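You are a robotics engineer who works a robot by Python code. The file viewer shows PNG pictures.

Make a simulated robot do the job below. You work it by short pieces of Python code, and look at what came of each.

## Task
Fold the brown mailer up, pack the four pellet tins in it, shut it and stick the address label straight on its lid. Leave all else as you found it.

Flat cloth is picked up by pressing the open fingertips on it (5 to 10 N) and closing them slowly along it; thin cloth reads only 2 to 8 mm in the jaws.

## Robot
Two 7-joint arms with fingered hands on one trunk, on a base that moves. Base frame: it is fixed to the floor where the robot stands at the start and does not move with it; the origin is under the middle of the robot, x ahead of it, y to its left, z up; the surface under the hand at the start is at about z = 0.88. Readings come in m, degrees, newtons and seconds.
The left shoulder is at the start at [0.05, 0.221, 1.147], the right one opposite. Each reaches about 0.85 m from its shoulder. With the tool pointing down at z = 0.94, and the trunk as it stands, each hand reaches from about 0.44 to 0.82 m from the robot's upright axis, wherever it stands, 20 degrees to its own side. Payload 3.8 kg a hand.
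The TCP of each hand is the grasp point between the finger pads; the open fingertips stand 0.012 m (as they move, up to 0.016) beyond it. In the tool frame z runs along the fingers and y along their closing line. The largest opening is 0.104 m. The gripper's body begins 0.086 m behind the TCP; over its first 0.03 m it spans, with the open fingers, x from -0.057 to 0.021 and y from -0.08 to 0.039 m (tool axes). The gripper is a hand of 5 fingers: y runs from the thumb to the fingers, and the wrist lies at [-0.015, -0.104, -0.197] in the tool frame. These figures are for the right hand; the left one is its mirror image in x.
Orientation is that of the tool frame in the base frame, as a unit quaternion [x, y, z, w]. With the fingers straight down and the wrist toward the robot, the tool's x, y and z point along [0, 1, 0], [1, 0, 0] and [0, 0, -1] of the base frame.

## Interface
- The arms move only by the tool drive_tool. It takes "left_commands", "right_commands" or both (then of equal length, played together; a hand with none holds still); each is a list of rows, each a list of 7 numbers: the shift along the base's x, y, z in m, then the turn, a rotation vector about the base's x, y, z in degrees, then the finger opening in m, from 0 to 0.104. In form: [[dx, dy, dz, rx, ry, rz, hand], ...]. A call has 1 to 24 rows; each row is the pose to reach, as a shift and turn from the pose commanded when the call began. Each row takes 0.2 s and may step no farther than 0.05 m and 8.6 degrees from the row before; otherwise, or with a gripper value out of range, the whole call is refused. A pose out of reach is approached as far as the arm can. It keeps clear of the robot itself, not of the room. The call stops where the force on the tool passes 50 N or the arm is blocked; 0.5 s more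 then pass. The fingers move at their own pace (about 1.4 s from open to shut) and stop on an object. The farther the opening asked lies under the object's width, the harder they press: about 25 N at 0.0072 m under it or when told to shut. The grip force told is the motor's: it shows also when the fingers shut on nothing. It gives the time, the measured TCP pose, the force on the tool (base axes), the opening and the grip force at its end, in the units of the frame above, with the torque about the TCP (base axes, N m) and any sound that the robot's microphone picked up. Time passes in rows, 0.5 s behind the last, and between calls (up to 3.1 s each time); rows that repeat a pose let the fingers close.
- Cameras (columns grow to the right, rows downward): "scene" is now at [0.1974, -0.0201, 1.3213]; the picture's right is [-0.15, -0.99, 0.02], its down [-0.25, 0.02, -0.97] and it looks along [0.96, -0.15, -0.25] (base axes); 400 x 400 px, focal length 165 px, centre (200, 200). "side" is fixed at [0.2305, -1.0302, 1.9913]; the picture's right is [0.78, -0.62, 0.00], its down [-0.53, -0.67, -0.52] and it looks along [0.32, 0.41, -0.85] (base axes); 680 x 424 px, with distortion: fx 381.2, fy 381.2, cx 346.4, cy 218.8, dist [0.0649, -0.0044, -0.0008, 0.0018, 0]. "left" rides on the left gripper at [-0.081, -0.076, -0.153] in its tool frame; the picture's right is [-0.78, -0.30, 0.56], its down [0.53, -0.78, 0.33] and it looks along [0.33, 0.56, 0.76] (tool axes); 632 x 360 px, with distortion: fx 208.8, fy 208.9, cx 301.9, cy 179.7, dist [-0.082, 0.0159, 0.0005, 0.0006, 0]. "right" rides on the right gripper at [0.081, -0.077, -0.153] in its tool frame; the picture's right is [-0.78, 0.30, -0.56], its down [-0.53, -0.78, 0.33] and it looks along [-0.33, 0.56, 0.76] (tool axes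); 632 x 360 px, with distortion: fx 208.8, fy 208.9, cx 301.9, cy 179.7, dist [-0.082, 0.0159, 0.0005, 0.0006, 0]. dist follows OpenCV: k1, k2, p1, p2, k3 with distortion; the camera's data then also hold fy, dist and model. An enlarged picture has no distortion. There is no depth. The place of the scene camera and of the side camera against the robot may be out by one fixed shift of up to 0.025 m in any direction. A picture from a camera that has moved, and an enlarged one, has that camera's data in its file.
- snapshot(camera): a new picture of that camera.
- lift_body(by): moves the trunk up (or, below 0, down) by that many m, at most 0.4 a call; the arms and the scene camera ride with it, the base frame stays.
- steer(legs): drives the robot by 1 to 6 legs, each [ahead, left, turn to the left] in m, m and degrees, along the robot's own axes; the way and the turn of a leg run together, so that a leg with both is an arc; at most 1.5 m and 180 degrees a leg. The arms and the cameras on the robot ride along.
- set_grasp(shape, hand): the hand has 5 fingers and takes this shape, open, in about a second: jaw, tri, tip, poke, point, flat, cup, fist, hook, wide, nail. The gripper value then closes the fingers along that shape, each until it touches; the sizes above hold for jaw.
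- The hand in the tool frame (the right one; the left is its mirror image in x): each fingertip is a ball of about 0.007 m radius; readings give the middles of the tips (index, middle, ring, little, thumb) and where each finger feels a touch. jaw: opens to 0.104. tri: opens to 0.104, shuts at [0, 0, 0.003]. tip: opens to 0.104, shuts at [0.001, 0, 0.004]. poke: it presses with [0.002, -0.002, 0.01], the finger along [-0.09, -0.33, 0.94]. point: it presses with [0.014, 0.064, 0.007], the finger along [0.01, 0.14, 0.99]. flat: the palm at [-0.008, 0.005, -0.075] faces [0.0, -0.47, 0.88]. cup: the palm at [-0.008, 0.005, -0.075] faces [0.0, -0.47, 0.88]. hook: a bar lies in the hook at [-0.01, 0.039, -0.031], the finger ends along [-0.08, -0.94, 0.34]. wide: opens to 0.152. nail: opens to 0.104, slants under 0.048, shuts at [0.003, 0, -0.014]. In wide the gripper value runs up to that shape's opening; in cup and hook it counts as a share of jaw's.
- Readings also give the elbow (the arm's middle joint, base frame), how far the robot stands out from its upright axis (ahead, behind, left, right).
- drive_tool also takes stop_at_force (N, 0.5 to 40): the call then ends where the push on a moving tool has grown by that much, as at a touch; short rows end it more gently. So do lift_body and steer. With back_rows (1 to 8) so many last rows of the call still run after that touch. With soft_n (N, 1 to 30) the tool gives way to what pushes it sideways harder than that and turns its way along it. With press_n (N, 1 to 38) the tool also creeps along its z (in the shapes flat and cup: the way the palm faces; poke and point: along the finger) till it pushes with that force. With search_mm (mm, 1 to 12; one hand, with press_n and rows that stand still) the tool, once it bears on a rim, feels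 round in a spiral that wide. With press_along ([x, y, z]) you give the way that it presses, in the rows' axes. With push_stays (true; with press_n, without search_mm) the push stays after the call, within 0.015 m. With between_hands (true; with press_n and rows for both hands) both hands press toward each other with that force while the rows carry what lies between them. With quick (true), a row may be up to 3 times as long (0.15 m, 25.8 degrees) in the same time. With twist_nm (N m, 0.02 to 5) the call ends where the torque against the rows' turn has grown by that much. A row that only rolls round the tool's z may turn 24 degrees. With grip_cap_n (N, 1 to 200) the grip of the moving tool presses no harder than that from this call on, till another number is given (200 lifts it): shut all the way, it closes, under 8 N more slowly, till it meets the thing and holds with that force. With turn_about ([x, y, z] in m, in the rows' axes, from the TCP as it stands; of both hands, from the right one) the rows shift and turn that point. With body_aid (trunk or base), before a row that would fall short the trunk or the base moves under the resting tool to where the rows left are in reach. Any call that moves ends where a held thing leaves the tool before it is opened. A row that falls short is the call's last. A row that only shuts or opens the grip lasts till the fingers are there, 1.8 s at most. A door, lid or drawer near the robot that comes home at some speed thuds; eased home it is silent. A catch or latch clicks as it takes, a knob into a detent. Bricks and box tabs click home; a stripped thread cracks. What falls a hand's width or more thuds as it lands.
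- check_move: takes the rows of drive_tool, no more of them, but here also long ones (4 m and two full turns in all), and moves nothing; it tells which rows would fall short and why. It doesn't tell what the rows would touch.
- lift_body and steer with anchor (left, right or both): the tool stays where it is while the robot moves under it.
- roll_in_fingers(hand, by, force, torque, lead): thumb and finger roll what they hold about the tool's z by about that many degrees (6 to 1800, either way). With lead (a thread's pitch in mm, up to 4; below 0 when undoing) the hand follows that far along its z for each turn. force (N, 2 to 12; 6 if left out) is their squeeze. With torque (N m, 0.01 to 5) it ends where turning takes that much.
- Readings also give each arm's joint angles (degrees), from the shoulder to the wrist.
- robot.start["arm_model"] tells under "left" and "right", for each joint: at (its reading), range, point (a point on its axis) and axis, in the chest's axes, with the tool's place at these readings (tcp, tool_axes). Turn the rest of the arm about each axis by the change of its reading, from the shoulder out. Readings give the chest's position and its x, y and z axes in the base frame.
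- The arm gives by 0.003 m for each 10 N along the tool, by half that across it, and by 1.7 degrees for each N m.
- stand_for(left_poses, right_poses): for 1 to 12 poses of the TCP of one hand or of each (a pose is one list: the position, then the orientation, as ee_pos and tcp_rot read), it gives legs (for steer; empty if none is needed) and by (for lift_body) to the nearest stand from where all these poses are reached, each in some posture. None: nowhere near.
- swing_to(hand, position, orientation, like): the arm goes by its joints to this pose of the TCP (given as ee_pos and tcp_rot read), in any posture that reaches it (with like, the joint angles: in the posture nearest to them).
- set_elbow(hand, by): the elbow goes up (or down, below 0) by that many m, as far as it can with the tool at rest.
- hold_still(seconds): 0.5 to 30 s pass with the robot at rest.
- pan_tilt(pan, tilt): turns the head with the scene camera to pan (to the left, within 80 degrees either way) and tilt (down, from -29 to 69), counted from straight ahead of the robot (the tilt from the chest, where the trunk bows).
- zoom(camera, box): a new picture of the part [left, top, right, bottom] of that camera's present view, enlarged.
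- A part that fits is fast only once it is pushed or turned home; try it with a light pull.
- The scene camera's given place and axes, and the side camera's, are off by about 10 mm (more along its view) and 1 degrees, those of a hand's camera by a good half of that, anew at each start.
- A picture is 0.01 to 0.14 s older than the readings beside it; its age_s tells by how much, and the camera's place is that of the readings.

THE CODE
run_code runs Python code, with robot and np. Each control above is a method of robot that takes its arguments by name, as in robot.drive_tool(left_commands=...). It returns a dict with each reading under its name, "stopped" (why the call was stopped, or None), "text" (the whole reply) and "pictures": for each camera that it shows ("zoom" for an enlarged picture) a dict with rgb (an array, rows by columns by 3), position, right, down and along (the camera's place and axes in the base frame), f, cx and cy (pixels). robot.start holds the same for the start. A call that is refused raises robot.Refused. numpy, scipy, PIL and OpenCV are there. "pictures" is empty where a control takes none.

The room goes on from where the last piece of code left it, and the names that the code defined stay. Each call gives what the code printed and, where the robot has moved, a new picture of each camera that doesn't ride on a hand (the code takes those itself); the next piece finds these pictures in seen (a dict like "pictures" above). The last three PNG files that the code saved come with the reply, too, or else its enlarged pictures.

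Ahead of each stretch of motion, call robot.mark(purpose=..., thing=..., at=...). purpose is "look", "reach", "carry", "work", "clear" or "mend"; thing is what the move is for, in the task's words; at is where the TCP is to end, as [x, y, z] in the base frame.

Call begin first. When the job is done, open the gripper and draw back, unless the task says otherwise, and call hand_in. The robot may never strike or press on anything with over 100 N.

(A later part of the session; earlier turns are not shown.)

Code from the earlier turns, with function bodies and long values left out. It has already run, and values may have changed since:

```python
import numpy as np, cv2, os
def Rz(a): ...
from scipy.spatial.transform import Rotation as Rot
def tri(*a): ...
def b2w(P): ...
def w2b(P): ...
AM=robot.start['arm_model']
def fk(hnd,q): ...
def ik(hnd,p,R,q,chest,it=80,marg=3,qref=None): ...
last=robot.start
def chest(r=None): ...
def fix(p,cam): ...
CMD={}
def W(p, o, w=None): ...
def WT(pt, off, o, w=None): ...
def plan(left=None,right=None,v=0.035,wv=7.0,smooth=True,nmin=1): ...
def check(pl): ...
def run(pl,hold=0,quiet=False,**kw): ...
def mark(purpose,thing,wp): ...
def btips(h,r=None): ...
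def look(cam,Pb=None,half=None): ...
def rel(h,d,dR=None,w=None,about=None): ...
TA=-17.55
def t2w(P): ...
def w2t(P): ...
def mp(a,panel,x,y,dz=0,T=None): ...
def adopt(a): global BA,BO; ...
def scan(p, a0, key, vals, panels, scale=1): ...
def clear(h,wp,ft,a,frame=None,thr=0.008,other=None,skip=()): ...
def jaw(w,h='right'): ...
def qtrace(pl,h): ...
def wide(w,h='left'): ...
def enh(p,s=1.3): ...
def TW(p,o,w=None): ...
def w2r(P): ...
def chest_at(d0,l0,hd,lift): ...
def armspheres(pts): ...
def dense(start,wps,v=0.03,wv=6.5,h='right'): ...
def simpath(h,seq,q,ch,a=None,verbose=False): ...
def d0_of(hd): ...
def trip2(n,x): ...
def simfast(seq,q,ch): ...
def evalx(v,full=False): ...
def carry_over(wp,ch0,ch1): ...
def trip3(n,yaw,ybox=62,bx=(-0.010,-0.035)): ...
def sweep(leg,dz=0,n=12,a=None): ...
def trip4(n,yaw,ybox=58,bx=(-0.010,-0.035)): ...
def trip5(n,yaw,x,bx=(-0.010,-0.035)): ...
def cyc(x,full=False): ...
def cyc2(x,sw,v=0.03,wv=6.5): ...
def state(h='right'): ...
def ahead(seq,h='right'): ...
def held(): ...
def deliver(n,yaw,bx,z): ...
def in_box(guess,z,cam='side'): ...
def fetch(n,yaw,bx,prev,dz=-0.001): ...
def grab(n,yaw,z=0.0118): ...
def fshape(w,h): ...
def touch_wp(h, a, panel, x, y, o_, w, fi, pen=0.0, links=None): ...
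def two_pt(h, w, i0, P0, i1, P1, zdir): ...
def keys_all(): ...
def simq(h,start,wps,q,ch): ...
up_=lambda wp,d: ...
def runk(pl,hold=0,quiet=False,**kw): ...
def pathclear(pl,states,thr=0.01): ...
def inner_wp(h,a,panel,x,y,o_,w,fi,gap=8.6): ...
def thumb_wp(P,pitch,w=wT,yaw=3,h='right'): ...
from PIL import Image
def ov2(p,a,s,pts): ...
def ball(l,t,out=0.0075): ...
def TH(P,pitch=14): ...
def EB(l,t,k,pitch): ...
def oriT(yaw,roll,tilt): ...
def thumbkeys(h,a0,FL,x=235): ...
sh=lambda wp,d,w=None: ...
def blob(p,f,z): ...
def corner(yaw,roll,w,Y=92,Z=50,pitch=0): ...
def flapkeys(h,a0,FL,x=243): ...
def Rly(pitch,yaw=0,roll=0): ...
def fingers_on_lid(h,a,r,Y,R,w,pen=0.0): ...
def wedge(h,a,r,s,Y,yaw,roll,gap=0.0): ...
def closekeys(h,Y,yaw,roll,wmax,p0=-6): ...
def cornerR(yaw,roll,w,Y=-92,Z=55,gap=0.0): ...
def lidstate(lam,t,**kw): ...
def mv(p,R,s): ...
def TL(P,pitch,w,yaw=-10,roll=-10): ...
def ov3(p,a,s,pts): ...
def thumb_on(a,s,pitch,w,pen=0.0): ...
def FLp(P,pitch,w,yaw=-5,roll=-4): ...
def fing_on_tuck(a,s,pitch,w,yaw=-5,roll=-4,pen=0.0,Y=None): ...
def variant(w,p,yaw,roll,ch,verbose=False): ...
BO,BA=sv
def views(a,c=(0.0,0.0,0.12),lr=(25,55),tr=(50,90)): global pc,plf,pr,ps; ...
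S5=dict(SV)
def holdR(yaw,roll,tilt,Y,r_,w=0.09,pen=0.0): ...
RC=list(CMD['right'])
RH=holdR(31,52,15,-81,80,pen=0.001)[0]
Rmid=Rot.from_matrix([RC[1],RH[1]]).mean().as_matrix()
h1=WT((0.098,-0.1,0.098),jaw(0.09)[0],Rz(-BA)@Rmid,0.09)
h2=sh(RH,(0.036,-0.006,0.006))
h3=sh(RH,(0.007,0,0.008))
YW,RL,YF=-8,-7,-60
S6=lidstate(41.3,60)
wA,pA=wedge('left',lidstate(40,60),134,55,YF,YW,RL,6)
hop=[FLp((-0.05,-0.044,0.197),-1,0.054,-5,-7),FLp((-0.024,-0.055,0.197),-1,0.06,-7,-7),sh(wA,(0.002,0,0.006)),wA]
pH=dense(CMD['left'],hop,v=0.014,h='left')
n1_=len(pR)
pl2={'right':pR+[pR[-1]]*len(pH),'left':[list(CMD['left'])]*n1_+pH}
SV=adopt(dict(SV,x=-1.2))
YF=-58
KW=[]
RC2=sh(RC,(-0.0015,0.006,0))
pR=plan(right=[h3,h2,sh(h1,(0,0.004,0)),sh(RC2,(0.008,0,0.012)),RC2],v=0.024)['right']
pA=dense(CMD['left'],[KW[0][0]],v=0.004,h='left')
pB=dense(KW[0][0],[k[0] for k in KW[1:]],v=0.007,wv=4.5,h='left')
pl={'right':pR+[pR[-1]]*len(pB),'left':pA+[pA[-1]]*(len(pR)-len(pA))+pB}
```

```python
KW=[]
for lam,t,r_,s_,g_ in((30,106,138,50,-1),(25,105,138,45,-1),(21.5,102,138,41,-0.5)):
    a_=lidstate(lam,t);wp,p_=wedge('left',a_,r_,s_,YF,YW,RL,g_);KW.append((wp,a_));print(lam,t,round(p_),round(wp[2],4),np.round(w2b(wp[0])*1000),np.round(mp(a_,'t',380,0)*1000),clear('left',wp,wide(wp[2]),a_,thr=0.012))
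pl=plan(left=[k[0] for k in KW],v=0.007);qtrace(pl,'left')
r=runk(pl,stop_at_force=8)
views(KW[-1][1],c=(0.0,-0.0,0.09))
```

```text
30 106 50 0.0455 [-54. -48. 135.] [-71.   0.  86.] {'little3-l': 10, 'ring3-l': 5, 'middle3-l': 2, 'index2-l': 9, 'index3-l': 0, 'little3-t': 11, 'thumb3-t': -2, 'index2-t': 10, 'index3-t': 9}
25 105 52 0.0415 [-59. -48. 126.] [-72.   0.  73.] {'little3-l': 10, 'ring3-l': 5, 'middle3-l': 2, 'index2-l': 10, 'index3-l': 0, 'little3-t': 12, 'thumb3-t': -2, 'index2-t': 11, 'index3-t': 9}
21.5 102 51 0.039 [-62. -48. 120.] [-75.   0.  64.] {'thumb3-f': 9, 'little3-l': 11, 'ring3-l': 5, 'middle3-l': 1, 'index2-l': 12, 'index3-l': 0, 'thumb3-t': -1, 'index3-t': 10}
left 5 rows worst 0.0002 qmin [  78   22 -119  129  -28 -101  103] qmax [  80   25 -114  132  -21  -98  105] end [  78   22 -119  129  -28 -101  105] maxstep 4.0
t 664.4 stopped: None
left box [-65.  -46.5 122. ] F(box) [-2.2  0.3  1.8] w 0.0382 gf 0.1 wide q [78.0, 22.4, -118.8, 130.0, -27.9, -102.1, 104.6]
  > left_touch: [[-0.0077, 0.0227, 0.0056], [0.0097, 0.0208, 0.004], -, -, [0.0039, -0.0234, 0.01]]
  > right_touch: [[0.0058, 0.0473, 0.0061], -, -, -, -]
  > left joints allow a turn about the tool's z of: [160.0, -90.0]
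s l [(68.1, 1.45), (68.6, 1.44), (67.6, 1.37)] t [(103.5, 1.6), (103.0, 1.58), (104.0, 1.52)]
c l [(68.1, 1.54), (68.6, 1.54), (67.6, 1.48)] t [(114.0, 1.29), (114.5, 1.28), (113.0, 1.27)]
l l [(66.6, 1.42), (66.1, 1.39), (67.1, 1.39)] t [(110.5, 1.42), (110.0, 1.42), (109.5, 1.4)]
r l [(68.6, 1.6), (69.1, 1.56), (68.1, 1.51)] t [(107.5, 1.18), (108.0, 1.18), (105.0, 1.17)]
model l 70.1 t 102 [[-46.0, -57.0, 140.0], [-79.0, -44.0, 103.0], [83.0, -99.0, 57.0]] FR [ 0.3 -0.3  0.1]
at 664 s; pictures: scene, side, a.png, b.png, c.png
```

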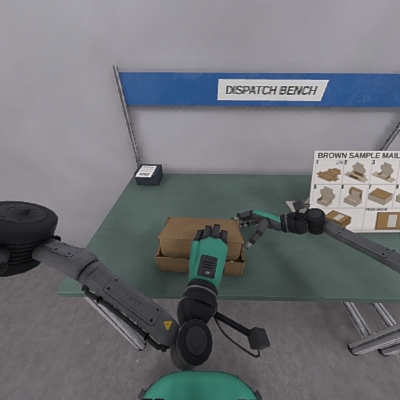

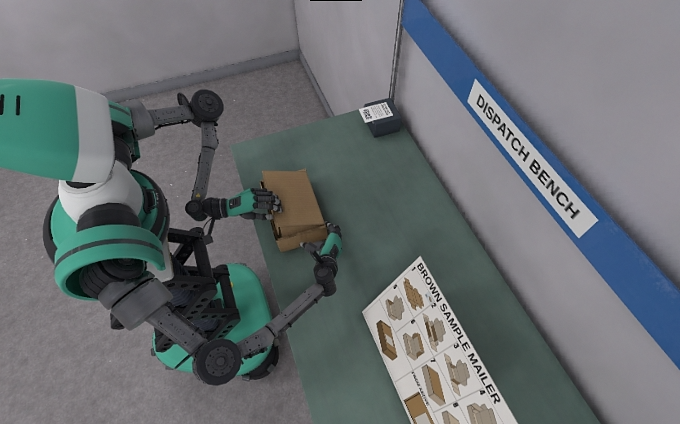

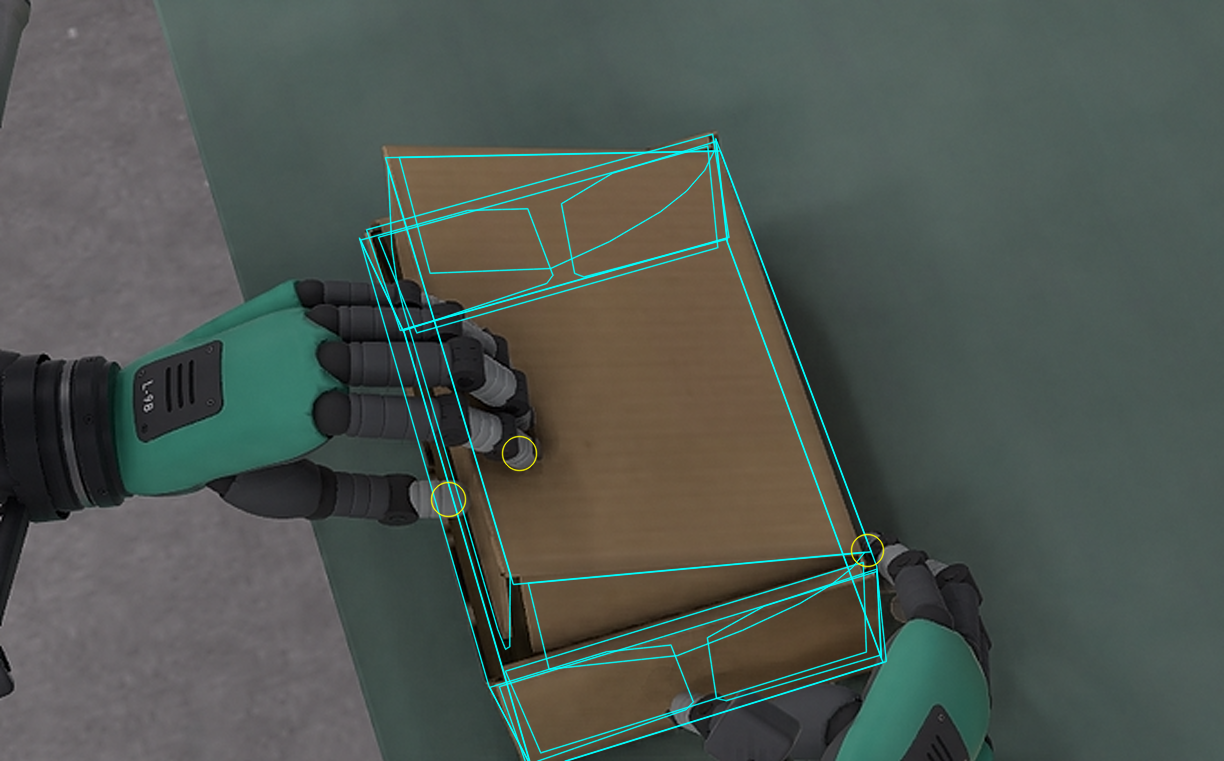

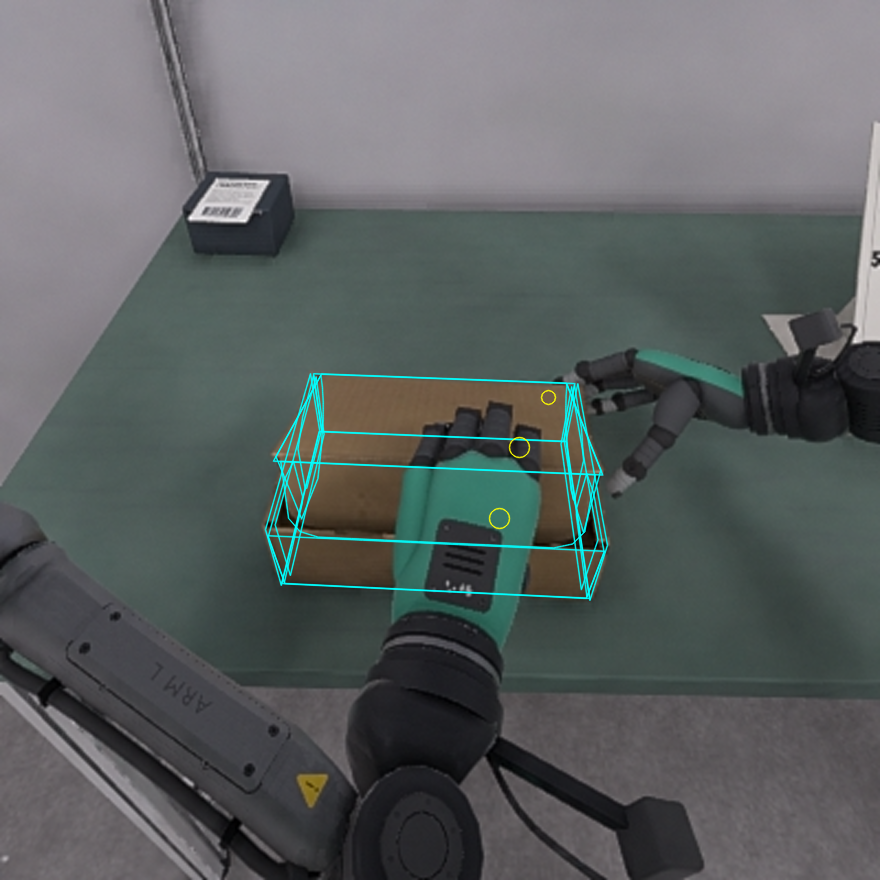

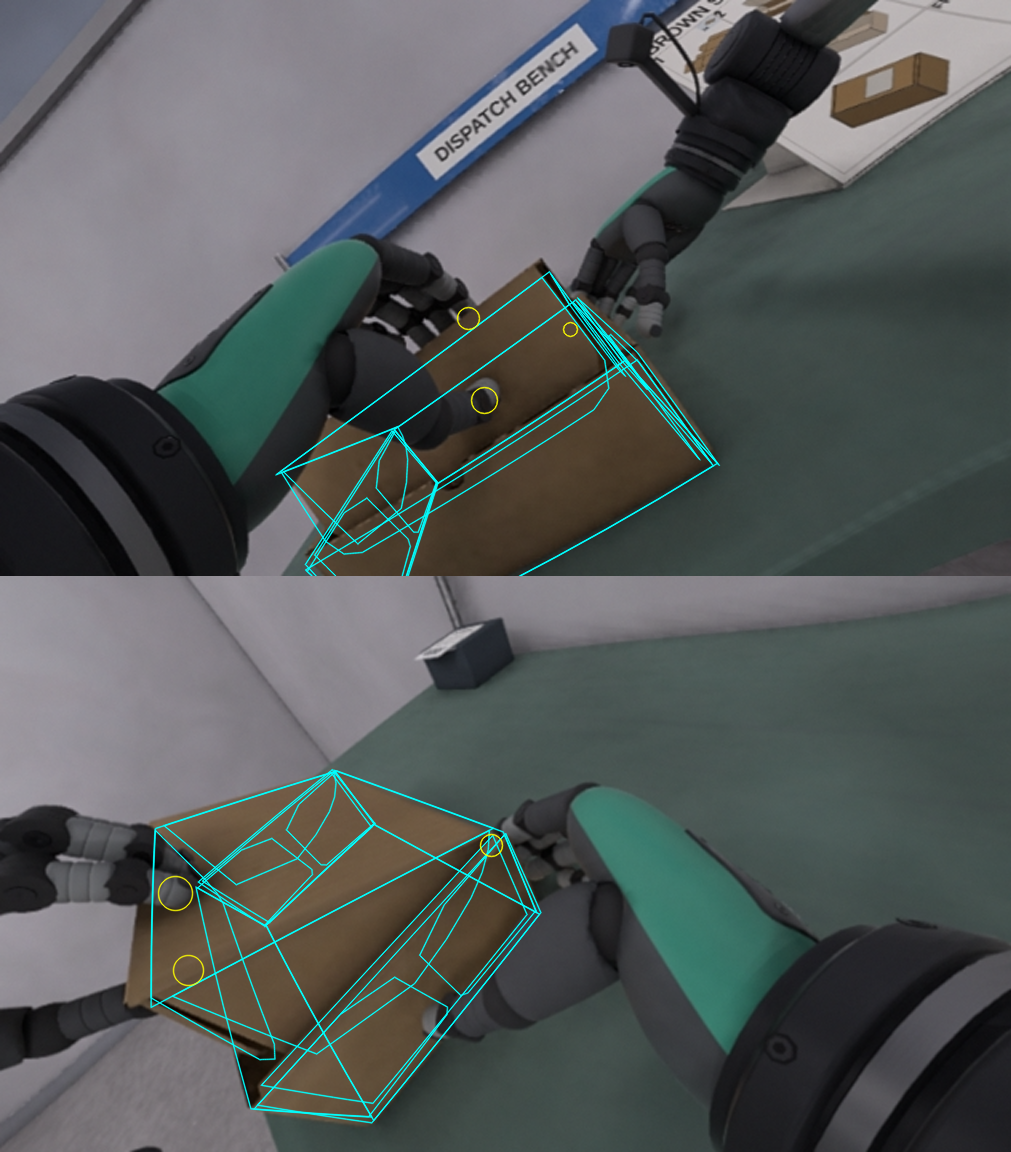

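```python
def fol(lam,t,r_,p_,w_,Y): return fingers_on_lid('left',lidstate(lam,t),r_,Y,Rly(p_,YW,RL),w_),lidstate(lam,t)
KF=[fol(20,98,136,37,0.053,-58),fol(14,93,133,26,0.06,-58),fol(6,88,131,20,0.06,-58)];KE=fol(-4,84,130,18,0.06,-58)
for wp,a_ in KF+[KE]: print(np.round(w2b(wp[0])*1000),np.round(w2b(wp[0]+wp[1]@wide(wp[2])[4])*1000),clear('left',wp,wide(wp[2]),a_,thr=0.012))
pl=plan(left=[k[0] for k in KF],v=0.012,wv=5);qs=qtrace(pl,'left')
p2={'left':dense(KF[-1][0],[KE[0]],v=0.004,h='left')}
mark('work','mailer lid',KE[0])
r=runk(pl)
if not r['stopped']:
    r=run(p2,stop_at_force=7)
print(np.round(btips('left')*1000,1))
views(lidstate(0,86),c=(0.0,-0.0,0.07))
```

```text
[-71. -47. 116.] [-97. -43.  94.] {'thumb3-f': 11, 'ring3-l': 4, 'middle3-l': 1, 'index3-l': 0}
[-79. -47. 107.] [-112.  -42.   88.] {'ring3-l': 4, 'middle3-l': 0, 'index3-l': 1}
[-82. -47.  93.] [-117.  -42.   78.] {'ring3-l': 3, 'middle3-l': 0, 'index3-l': 1}
[-84. -47.  72.] [-119.  -42.   58.] {'ring3-l': 3, 'middle3-l': 0, 'index3-l': 2}
left 7 rows worst 0.0 qmin [  77   24 -116  131  -23 -100   99] qmax [  78   29 -102  135    9  -89  104] end [  77   29 -102  133    9  -89   99] maxstep 6.0
t 667.1 stopped: None
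left box [-82.9 -46.   95.3] F(box) [0.8 0.6 0.6] w 0.0605 gf 0.0 wide q [76.4, 28.9, -102.0, 133.9, 8.2, -90.2, 99.2]
  > left_touch: [-, [0.0146, 0.0367, 0.0119], -, -, -]
  > right_touch: [[0.007, 0.0457, 0.0064], -, -, -, -]
  > left joints allow a turn about the tool's z of: [330.0, -30.0]
  resync left [-0.1  0.4  6.7] 0.8
t 669.1 stopped: stopped in row 6 (left hand): the force on the tool changed by as much as was asked; the commanded pose now lies on the row's line, as far along as the tool got
left box [-84.  -46.2  78.6] F(box) [ 1.  -0.3  1.5] w 0.06 gf 0.1 wide q [75.9, 28.9, -103.4, 132.3, 8.3, -88.2, 100.0]
  > left_touch: [-, [0.016, 0.0357, 0.0121], -, -, -]
  > left joints allow a turn about the tool's z of: [360.0, -70.0]
  > stopped in row 6 (left hand): the force on the tool changed by as much as was asked; the commanded pose now lies on the row's line, as far along as the tool got
[[ -49.6  -58.4   87.5]
 [ -46.4  -41.3   85.7]
 [ -44.   -24.5   88.9]
 [ -43.1   -8.5   99.5]
 [-118.7  -41.    63.8]]
s l [(91.6, 1.49), (92.6, 1.47), (93.1, 1.46)] t [(85.0, 2.38), (84.5, 2.36), (84.0, 2.29)]
c l [(95.6, 1.24), (99.1, 1.24), (98.6, 1.24)] t [(103.0, 1.26), (102.0, 1.22), (103.5, 1.2)]
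l l [(93.1, 1.13), (95.1, 1.13), (93.6, 1.11)] t [(83.0, 1.69), (83.5, 1.67), (82.5, 1.65)]
r l [(90.6, 1.45), (90.1, 1.43), (91.1, 1.39)] t [(83.0, 1.32), (83.5, 1.3), (82.5, 1.29)]
model l 91.6 t 86 [[-50.0, -58.0, 88.0], [-119.0, -41.0, 64.0], [84.0, -97.0, 59.0]] FR [ 1.6 -0.2 -0.2]
at 669 s; pictures: scene, side, a.png, b.png, c.png
```

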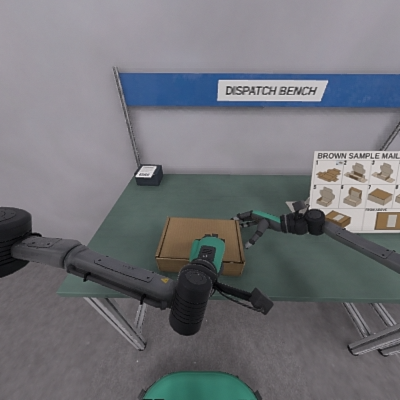

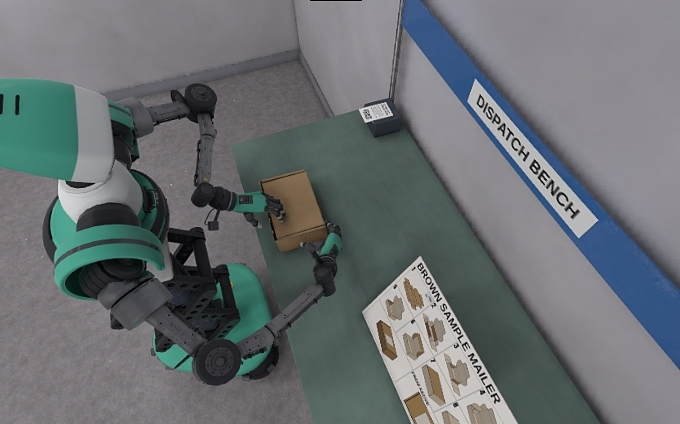

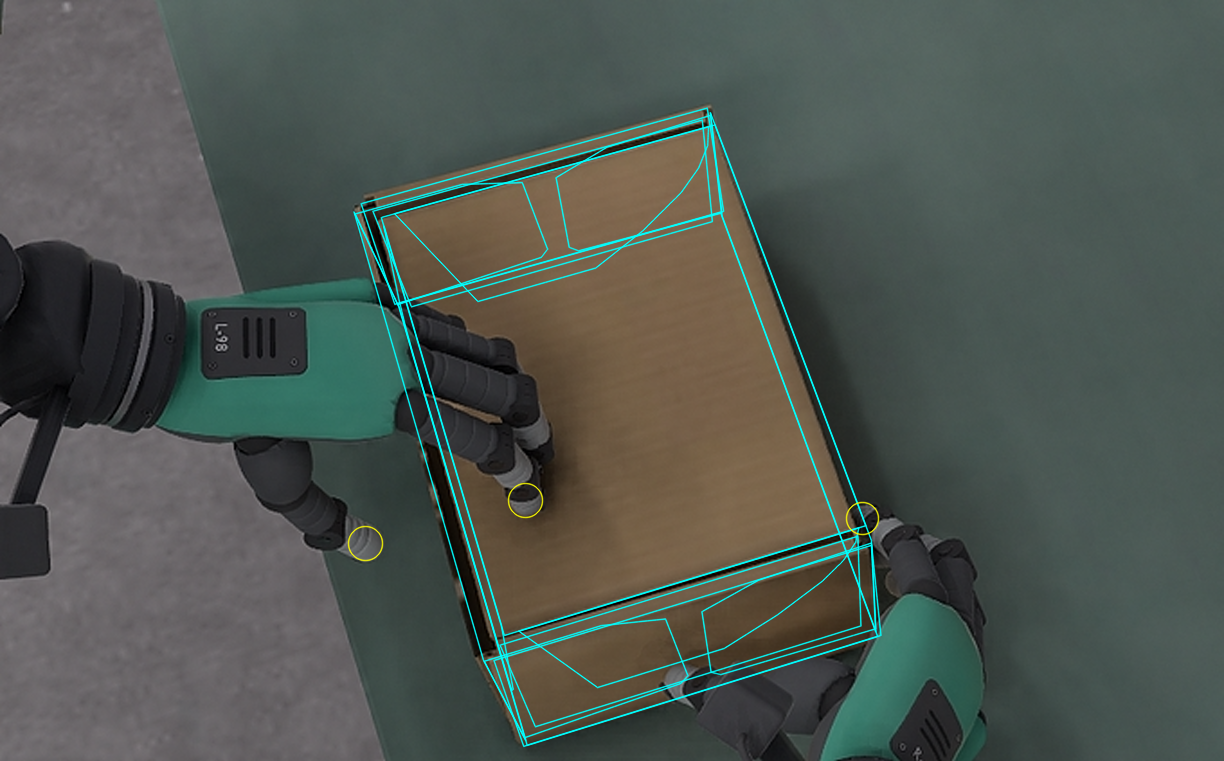

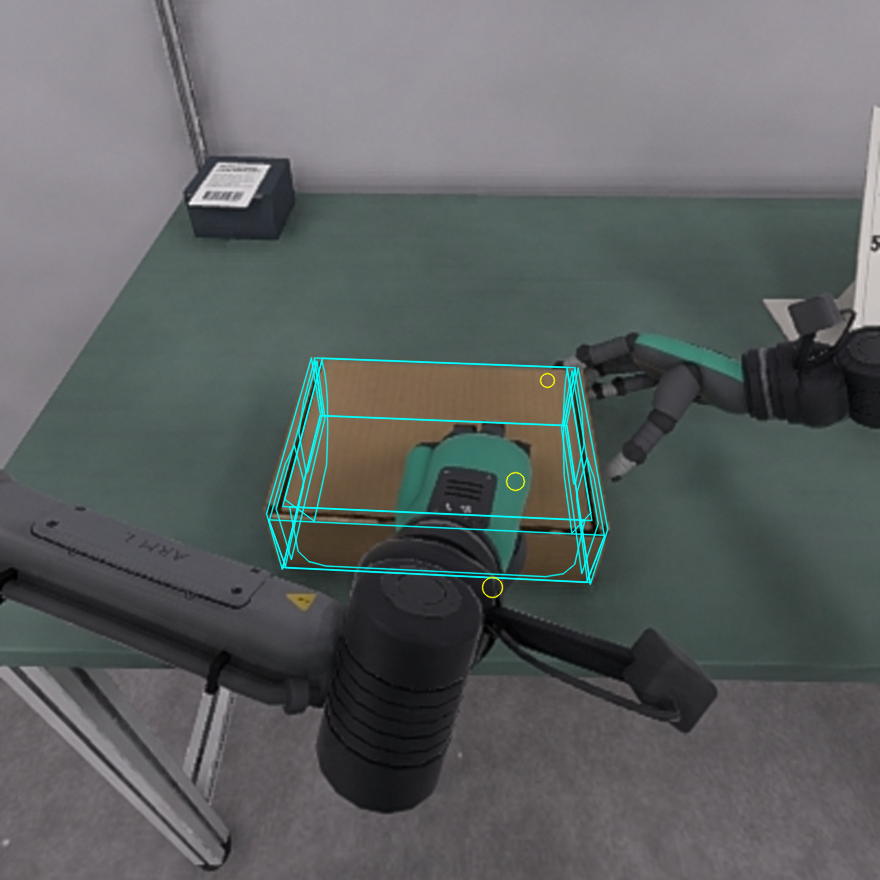

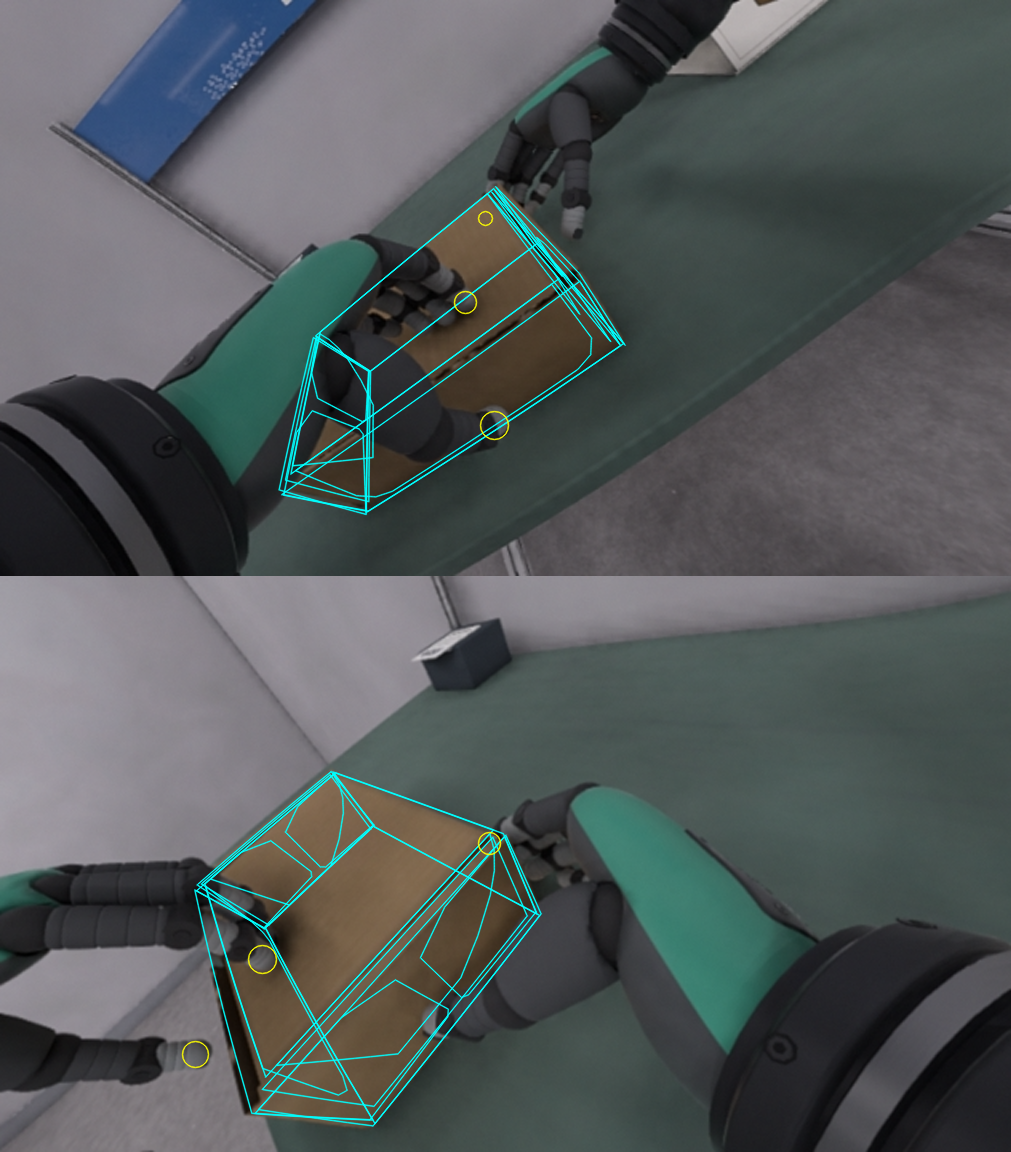

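```python
SV.update(l=92.5,t=84)
LW=np.array([[0.966,-0.150,0.952],[0.941,-0.2225,0.952],[1.048,-0.261,0.952],[1.074,-0.189,0.952]]);print(np.round(w2t(LW)*1000))
Lc=w2b(LW.mean(0))
z1=look('side',Lc,24);z2=look('scene',Lc,26)
z3=fix(robot.zoom(camera='scene',box=[300,140,400,240])['pictures']['zoom'],'scene')
Image.fromarray(enh(z1,1.7)).save('/tmp/a.png');Image.fromarray(enh(z2,2.2)).save('/tmp/b.png');Image.fromarray(cv2.resize(z3['rgb'],None,fx=2.2,fy=2.2,interpolation=cv2.INTER_CUBIC)).save('/tmp/c.png')
```

```text
[[512. 419.  73.]
 [511. 342.  73.]
 [624. 338.  73.]
 [627. 414.  73.]]
at 669 s; pictures: a.png, b.png, c.png
```

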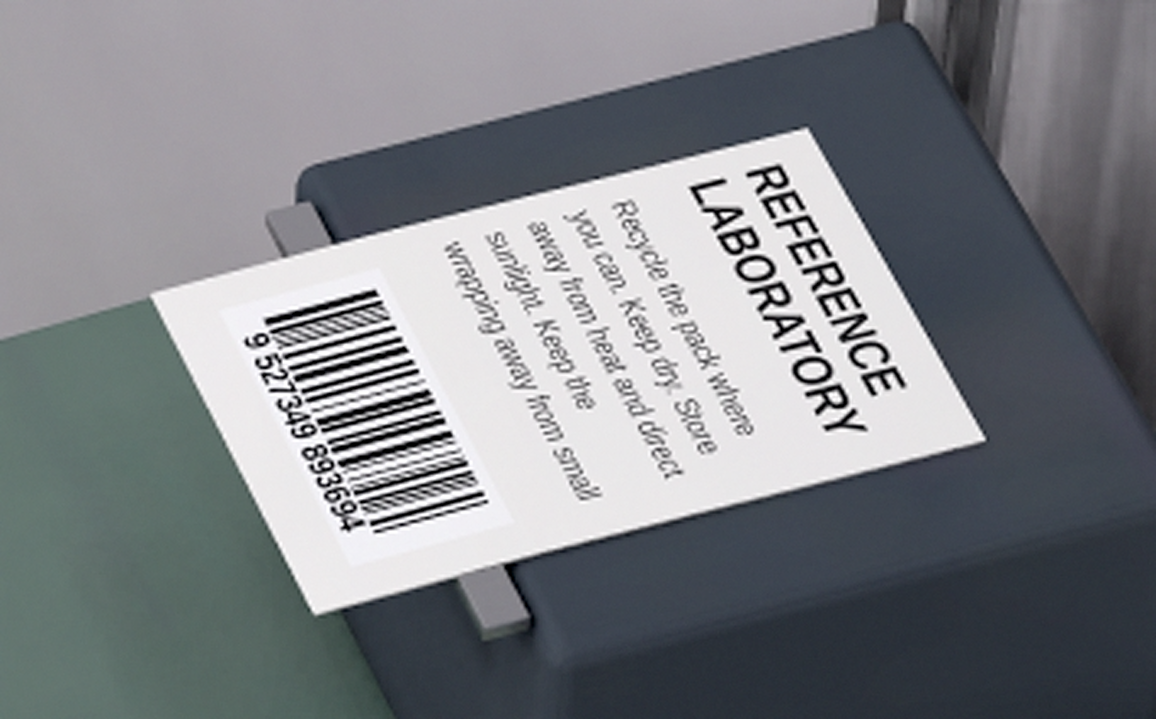

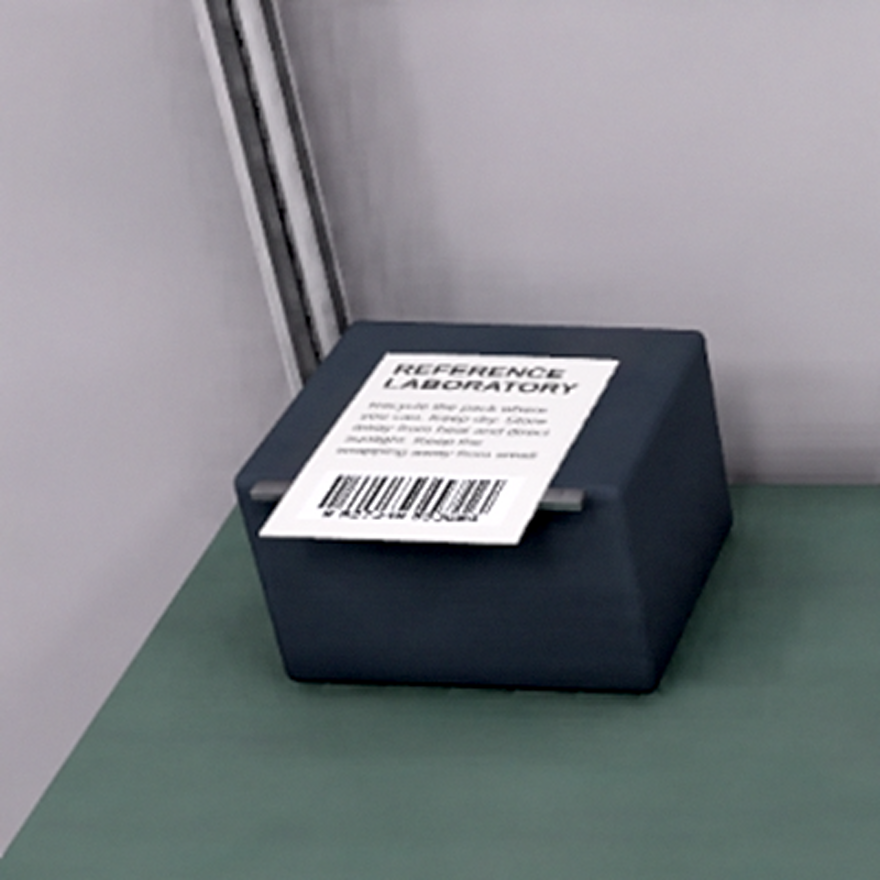

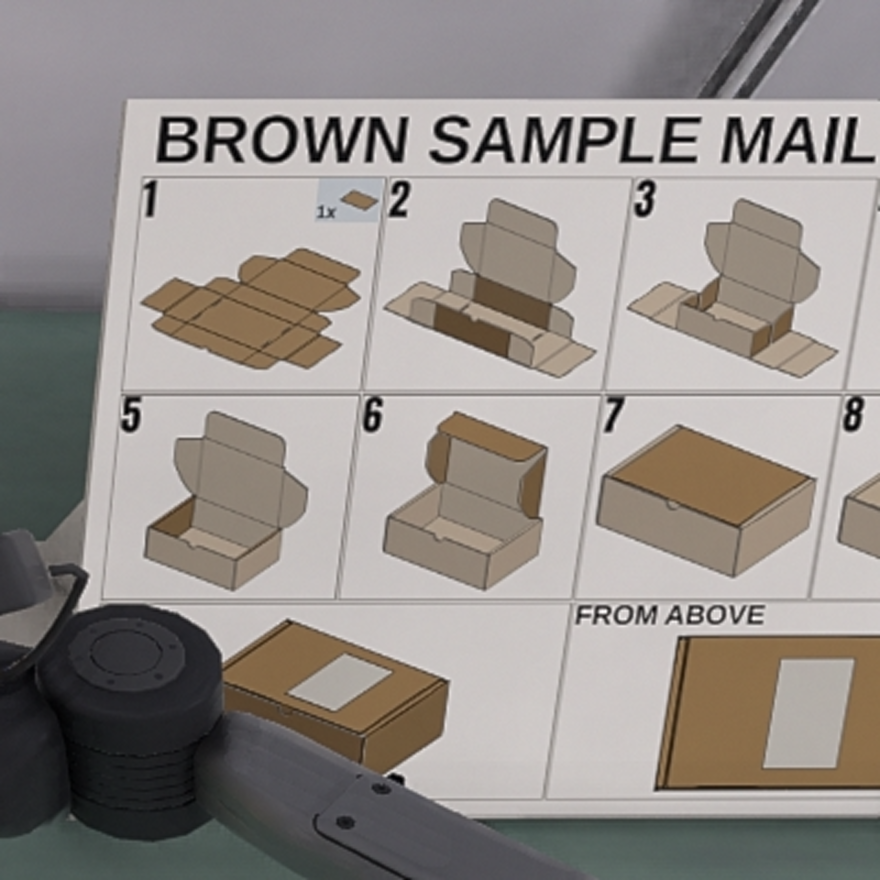

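```python
c_s=[(151,294),(316,614),(986,440),(807,127)];c_c=[(259,535),(518,544),(617,361),(387,353)]
LP=[]
for u,v in zip(c_s,c_c):
    X,e=tri((z1,np.array(u)/1.7),(z2,np.array(v)/2.2));LP.append(X);print(np.round(w2t(X)*1000,1),e)
LP=np.array(LP);print([round(np.linalg.norm(LP[i]-LP[(i+1)%4])*1000,1) for i in range(4)])
print(last['trunk travel left (down, up)'],w2t(np.array([*last['robot x, y, heading'][:2],0.88])),last['robot x, y, heading'][2]-TA)
```

```text
[509.8 415.5  73.6] [0.6 0.6]
[506.9 339.2  73.7] [0.8 0.8]
[621.1 335.6  74. ] [0.4 0.4]
[623.5 410.7  74.7] [0.6 0.6]
[np.float64(76.3), np.float64(114.2), np.float64(75.1), np.float64(113.9)]
[-0.313, 0.143] [-0.3112  0.0821  0.0007] 0.6500000000000021
at 669 s; pictures: none, as the robot has not moved
```

```python
LF=w2t((LP[0]+LP[1])/2);LB=w2t((LP[2]+LP[3])/2);Lyaw=np.degrees(np.arctan2(*(LB-LF)[[1,0]]));print(LF,Lyaw)
Ldir=np.array([np.cos(np.radians(Lyaw)),np.sin(np.radians(Lyaw)),0]);PG=62
def pinch(d,dz=0,p=PG,w=0.03): return TW(LF+Ldir*d+[0,0,dz],(Lyaw,p,0),w)
x,y,hd=last['robot x, y, heading'];B=w2t(np.array([x,y,0.88]));ch0=chest();q0=np.array(last['left_joint angles'])
def armbench(h,q,ch):
    pts=fk(h,q)[2]@ch[1].T+ch[0];Ca,ra=armspheres(pts);T_=w2t(Ca);return (np.where(T_[:,0]>0,T_[:,2],np.hypot(T_[:,0],np.maximum(T_[:,2],0)))-ra).min()
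def placeL(p=PG,Z=0.112,X=-0.04,Y=-0.028): return W((X,Y,Z),(0,p,0),0.0)
for d,l,hd_,lift in((-0.2,0.1,0,0.09),(-0.21,0.12,-6,0.09),(-0.23,0.12,0,0.0),(-0.22,0.12,-5,0.04),(-0.2,0.14,0,0.05)):
    ch=chest_at(d,l,hd_,lift);pre=carry_over(pinch(-0.07,0.02),ch,ch0)
    seq=dense(CMD['left'],[sh(CMD['left'],(0,0,0.06)),pre],h='left');o,qs=simpath('left',seq,q0,ch0);e1=o[:,0].max()
    seq=dense(pinch(-0.07,0.02),[pinch(-0.02),pinch(0.012)],h='left');o,qs=simpath('left',seq,qs[-1],ch)
    print((d,l,hd_,lift),'pre',np.round(w2t(pre[0])*1000),round(e1,4),'pick err',round(o[:,0].max(),4),np.round(qs[-1]),'arm-bench',round(armbench('left',qs[-1],ch)*1000),clear('left',pinch(0.012),jaw(0.03,'left'),None,thr=0.03))
qp=qs[-1]
for d,l,hd_,lift in((-0.31,0.08,0,0.09),(-0.38,0.05,0,0.09),(-0.42,0.0,0,0.09),(-0.42,0.05,0,0.05),(-0.40,0.0,5,0.05),(-0.36,-0.03,0,0.05)):
    ch=chest_at(d,l,hd_,lift);st=carry_over(pinch(-0.05,0.1),chest_at(-0.2,0.14,0,0.05),ch)
    seq=dense(st,[placeL(Z=0.18),placeL(),placeL(72,0.105),placeL(72,0.11,-0.085)],h='left');o,qs=simpath('left',seq,qp,ch)
    pin=W((0.045,-0.035,0.088),(45,12,10),0.005);q,e,_=ik('right',pin[0],pin[1],np.array([50,35,-60,80,40,-60,50.]),ch)
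    print((d,l,hd_,lift),'L err',round(o[:,0].max(),4),np.round(qs[-1]),'j4max',round(qs[:,3].max()),'j6min',round(qs[:,5].min()),'R',round(e,4),np.round(q))
```

```text
[0.5084 0.3774 0.0737] -2.114091293510418
(-0.2, 0.1, 0, 0.09) pre [323. 369.  90.] 0.0002 pick err 0.0 [  75.   39. -115.   63.  -56.  -52.  157.] arm-bench 41 {'wrist-bench': 22}
(-0.21, 0.12, -6, 0.09) pre [301. 415.  91.] 0.0002 pick err 0.0 [  77.   45. -118.   68.  -52.  -56.  154.] arm-bench 41 {'wrist-bench': 22}
(-0.23, 0.12, 0, 0.0) pre [338. 349. 240.] 0.0 pick err 0.0 [  85.   48. -104.   79.  -49.  -45.  139.] arm-bench 41 {'wrist-bench': 22}
(-0.22, 0.12, -5, 0.04) pre [312. 405. 171.] 0.0001 pick err 0.0 [  84.   51. -113.   78.  -50.  -52.  146.] arm-bench 41 {'wrist-bench': 22}
(-0.2, 0.14, 0, 0.05) pre [320. 329. 155.] 0.0 pick err 0.0 [  82.   43. -113.   76.  -49.  -53.  144.] arm-bench 41 {'wrist-bench': 22}
(-0.31, 0.08, 0, 0.09) L err 0.0002 [  55.   21. -117.  115.  -66. -112.   99.] j4max 132 j6min -113 R 0.0 [ 53.  45. -60. 107.  62. -47.  16.]
(-0.38, 0.05, 0, 0.09) L err 0.0002 [  69.   23. -123.  112.  -52. -110.  112.] j4max 126 j6min -110 R 0.0 [ 59.  32. -61.  88.  66. -48.   7.]
(-0.42, 0.0, 0, 0.09) L err 0.0 [  71.   33. -122.  112.  -54. -102.  117.] j4max 123 j6min -102 R 0.0002 [ 63.  19. -62.  72.  66. -47.   3.]
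(-0.42, 0.05, 0, 0.05) L err 0.0001 [  76.   26. -119.  116.  -48. -106.  110.] j4max 123 j6min -106 R 0.0001 [ 66.  28. -58.  82.  69. -53.   3.]
(-0.4, 0.0, 5, 0.05) L err 0.0001 [  76.   32. -121.  121.  -54. -102.  111.] j4max 128 j6min -102 R 0.0 [ 63.  31. -58.  90.  61. -53.  15.]
(-0.36, -0.03, 0, 0.05) L err 0.0001 [  73.   43. -125.  131.  -62. -107.  109.] j4max 140 j6min -107 R 0.0 [ 64.  23. -62.  92.  55. -55.  21.]
at 669 s; pictures: none, as the robot has not moved
```

```python
print(AM['left']['rg'].T)
PICK=(-0.225,0.10,hd-TA,0.09);PLACE=(-0.41,0.02,hd-TA,0.09)
dpk=t2w(np.array([PICK[0],PICK[1],0]))-t2w(np.array([B[0],B[1],0]));dpl=t2w(np.array([PLACE[0],PLACE[1],0]))-t2w(np.array([B[0],B[1],0]))
pre=pinch(-0.06,0.012,w=0.06);pre0=[pre[0]-dpk,pre[1],0.06]
hov=W((0.04,-0.085,0.19),(45,12,10),0.008);hov0=[hov[0]-dpl,hov[1],0.008]
l1=rel('left',(0.0,0.012,0.06),None,0.06);l2=TW((0.2,0.2,0.17),(-5,40,-3),0.06)
r1=rel('right',(0.018,-0.015,0.035),None,0.085);r2=[b2w((0.095,-0.11,0.17)),Rot.from_matrix([CMD['right'][1],hov0[1]]).mean().as_matrix(),0.05]
pl=plan(left=[l1,l2,pre0],right=[r1,r2,hov0],v=0.04);print(len(pl['left']))
pathclear(pl,SV,0.015)
for h in pl: qtrace(pl,h)
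ahead(pl['right']);check(pl)
```

```text
[[ -66.  -23. -147.    2. -164. -115. -172.]
 [ 170.  147.  147.  144.  164.  115.  172.]]
14
0 {'right': {'middle3-b': 12, 'index2-b': 15, 'index3-b': 8, 'index3-l': 8, 'middle3-ebR': 12, 'index3-ebR': 11, 'index3-dR': 11, 'middle3-oR': 12, 'index2-oR': 15, 'index3-oR': 12, 'index3-iR': 14}}
left 14 rows worst 0.0001 qmin [  68   31 -102   79  -61  -91   96] qmax [ 84  61 -96 141  17 -50 146] end [  68   50 -101   79  -61  -51  146] maxstep 12.0
right 14 rows worst 0.0 qmin [ 46  37 -72  84  83 -49 -10] qmax [ 80  56 -57  90 130 -46   8] end [ 80  37 -72  86  83 -49   8] maxstep 4.0
  ahead: err 0.0000 [117.  99.   9. 209. 366.] [ 80.  37. -72.  86.  83. -49.   8.]
every row is in reach
left fingertips at the last pose, as now bent (base frame): [[0.823, -0.171, 0.995], [0.829, -0.155, 0.995], [0.832, -0.138, 0.998], [0.828, -0.12, 1.005], [0.791, -0.153, 0.93]]
right fingertips at the last pose, as now bent (base frame): [[0.677, -0.39, 1.079], [0.684, -0.405, 1.076], [0.69, -0.421, 1.077], [0.693, -0.438, 1.088], [0.585, -0.437, 1.057]]
at 669 s; pictures: scene, side
```

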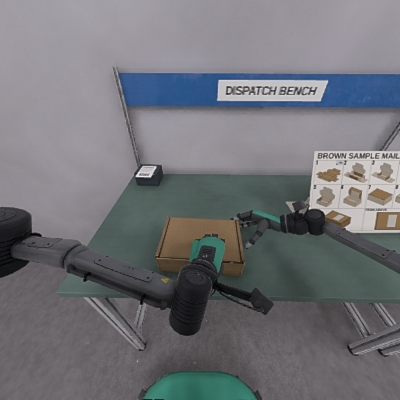

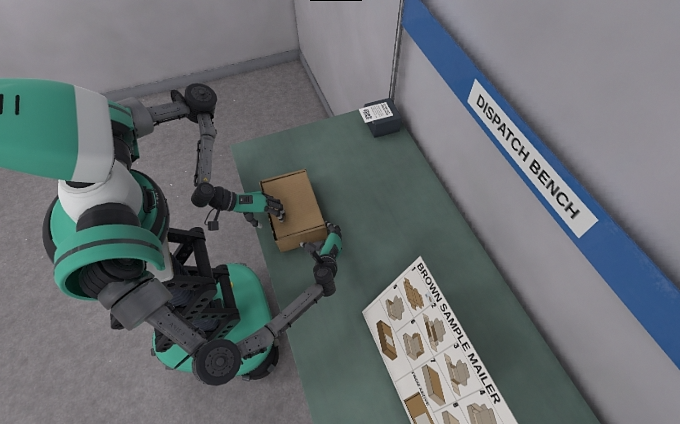

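```python
l1=rel('left',(0.012,0.008,0.055),None,0.06);l2=TW((0.24,0.18,0.175),(-5,38,-3),0.06)
pl=plan(left=[l1,l2,pre0],right=[r1,r2,hov0],v=0.04);qtrace(pl,'left');pathclear({'left':pl['left']},SV,0.015)
mark('reach','address label',pre0)
r=runk(pl)
ps=look('side',(0,0,0.05),55);pc=look('scene',(0,0,0.05),60);pr=look('right')
a=dict(SV)
for nm,p in (('s',ps),('c',pc),('r',pr)): print(nm,'l',scan(p,a,'l',np.arange(80,98,0.5),['l']))
Image.fromarray(enh(ps,1.8)).save('/tmp/a.png');Image.fromarray(enh(pc,2.2)).save('/tmp/b.png');Image.fromarray(enh(pr,2)).save('/tmp/c.png')
```

```text
left 13 rows worst 0.0001 qmin [ 66  31 -98  79 -62 -89  94] qmax [ 85  56 -96 136  17 -48 145] end [ 66  50 -97  79 -62 -50 145] maxstep 13.0
t 672.2 stopped: None
left box [212.4 282.4  82.1] F(box) [-0.7  0.4 -0.5] w 0.0601 gf 0.0 wide q [65.1, 50.5, -96.8, 78.8, -62.5, -49.0, 145.2]
right box [134.  -20.3 192.2] F(box) [-0.2  0.6  0.3] w 0.0099 gf 0.0 jaw q [78.8, 36.9, -70.7, 87.1, 81.9, -49.9, 7.8]
  > left joints allow a turn about the tool's z of: [110.0, -300.0]
  > right joints allow a turn about the tool's z of: [150.0, -70.0]
s l [(92.5, 1.66), (93.0, 1.64), (92.0, 1.63)]
c l [(95.5, 1.64), (96.0, 1.63), (94.5, 1.62)]
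r l [(91.0, 1.2), (91.5, 1.2), (92.0, 1.2)]
at 672 s; pictures: scene, side, a.png, b.png, c.png
```

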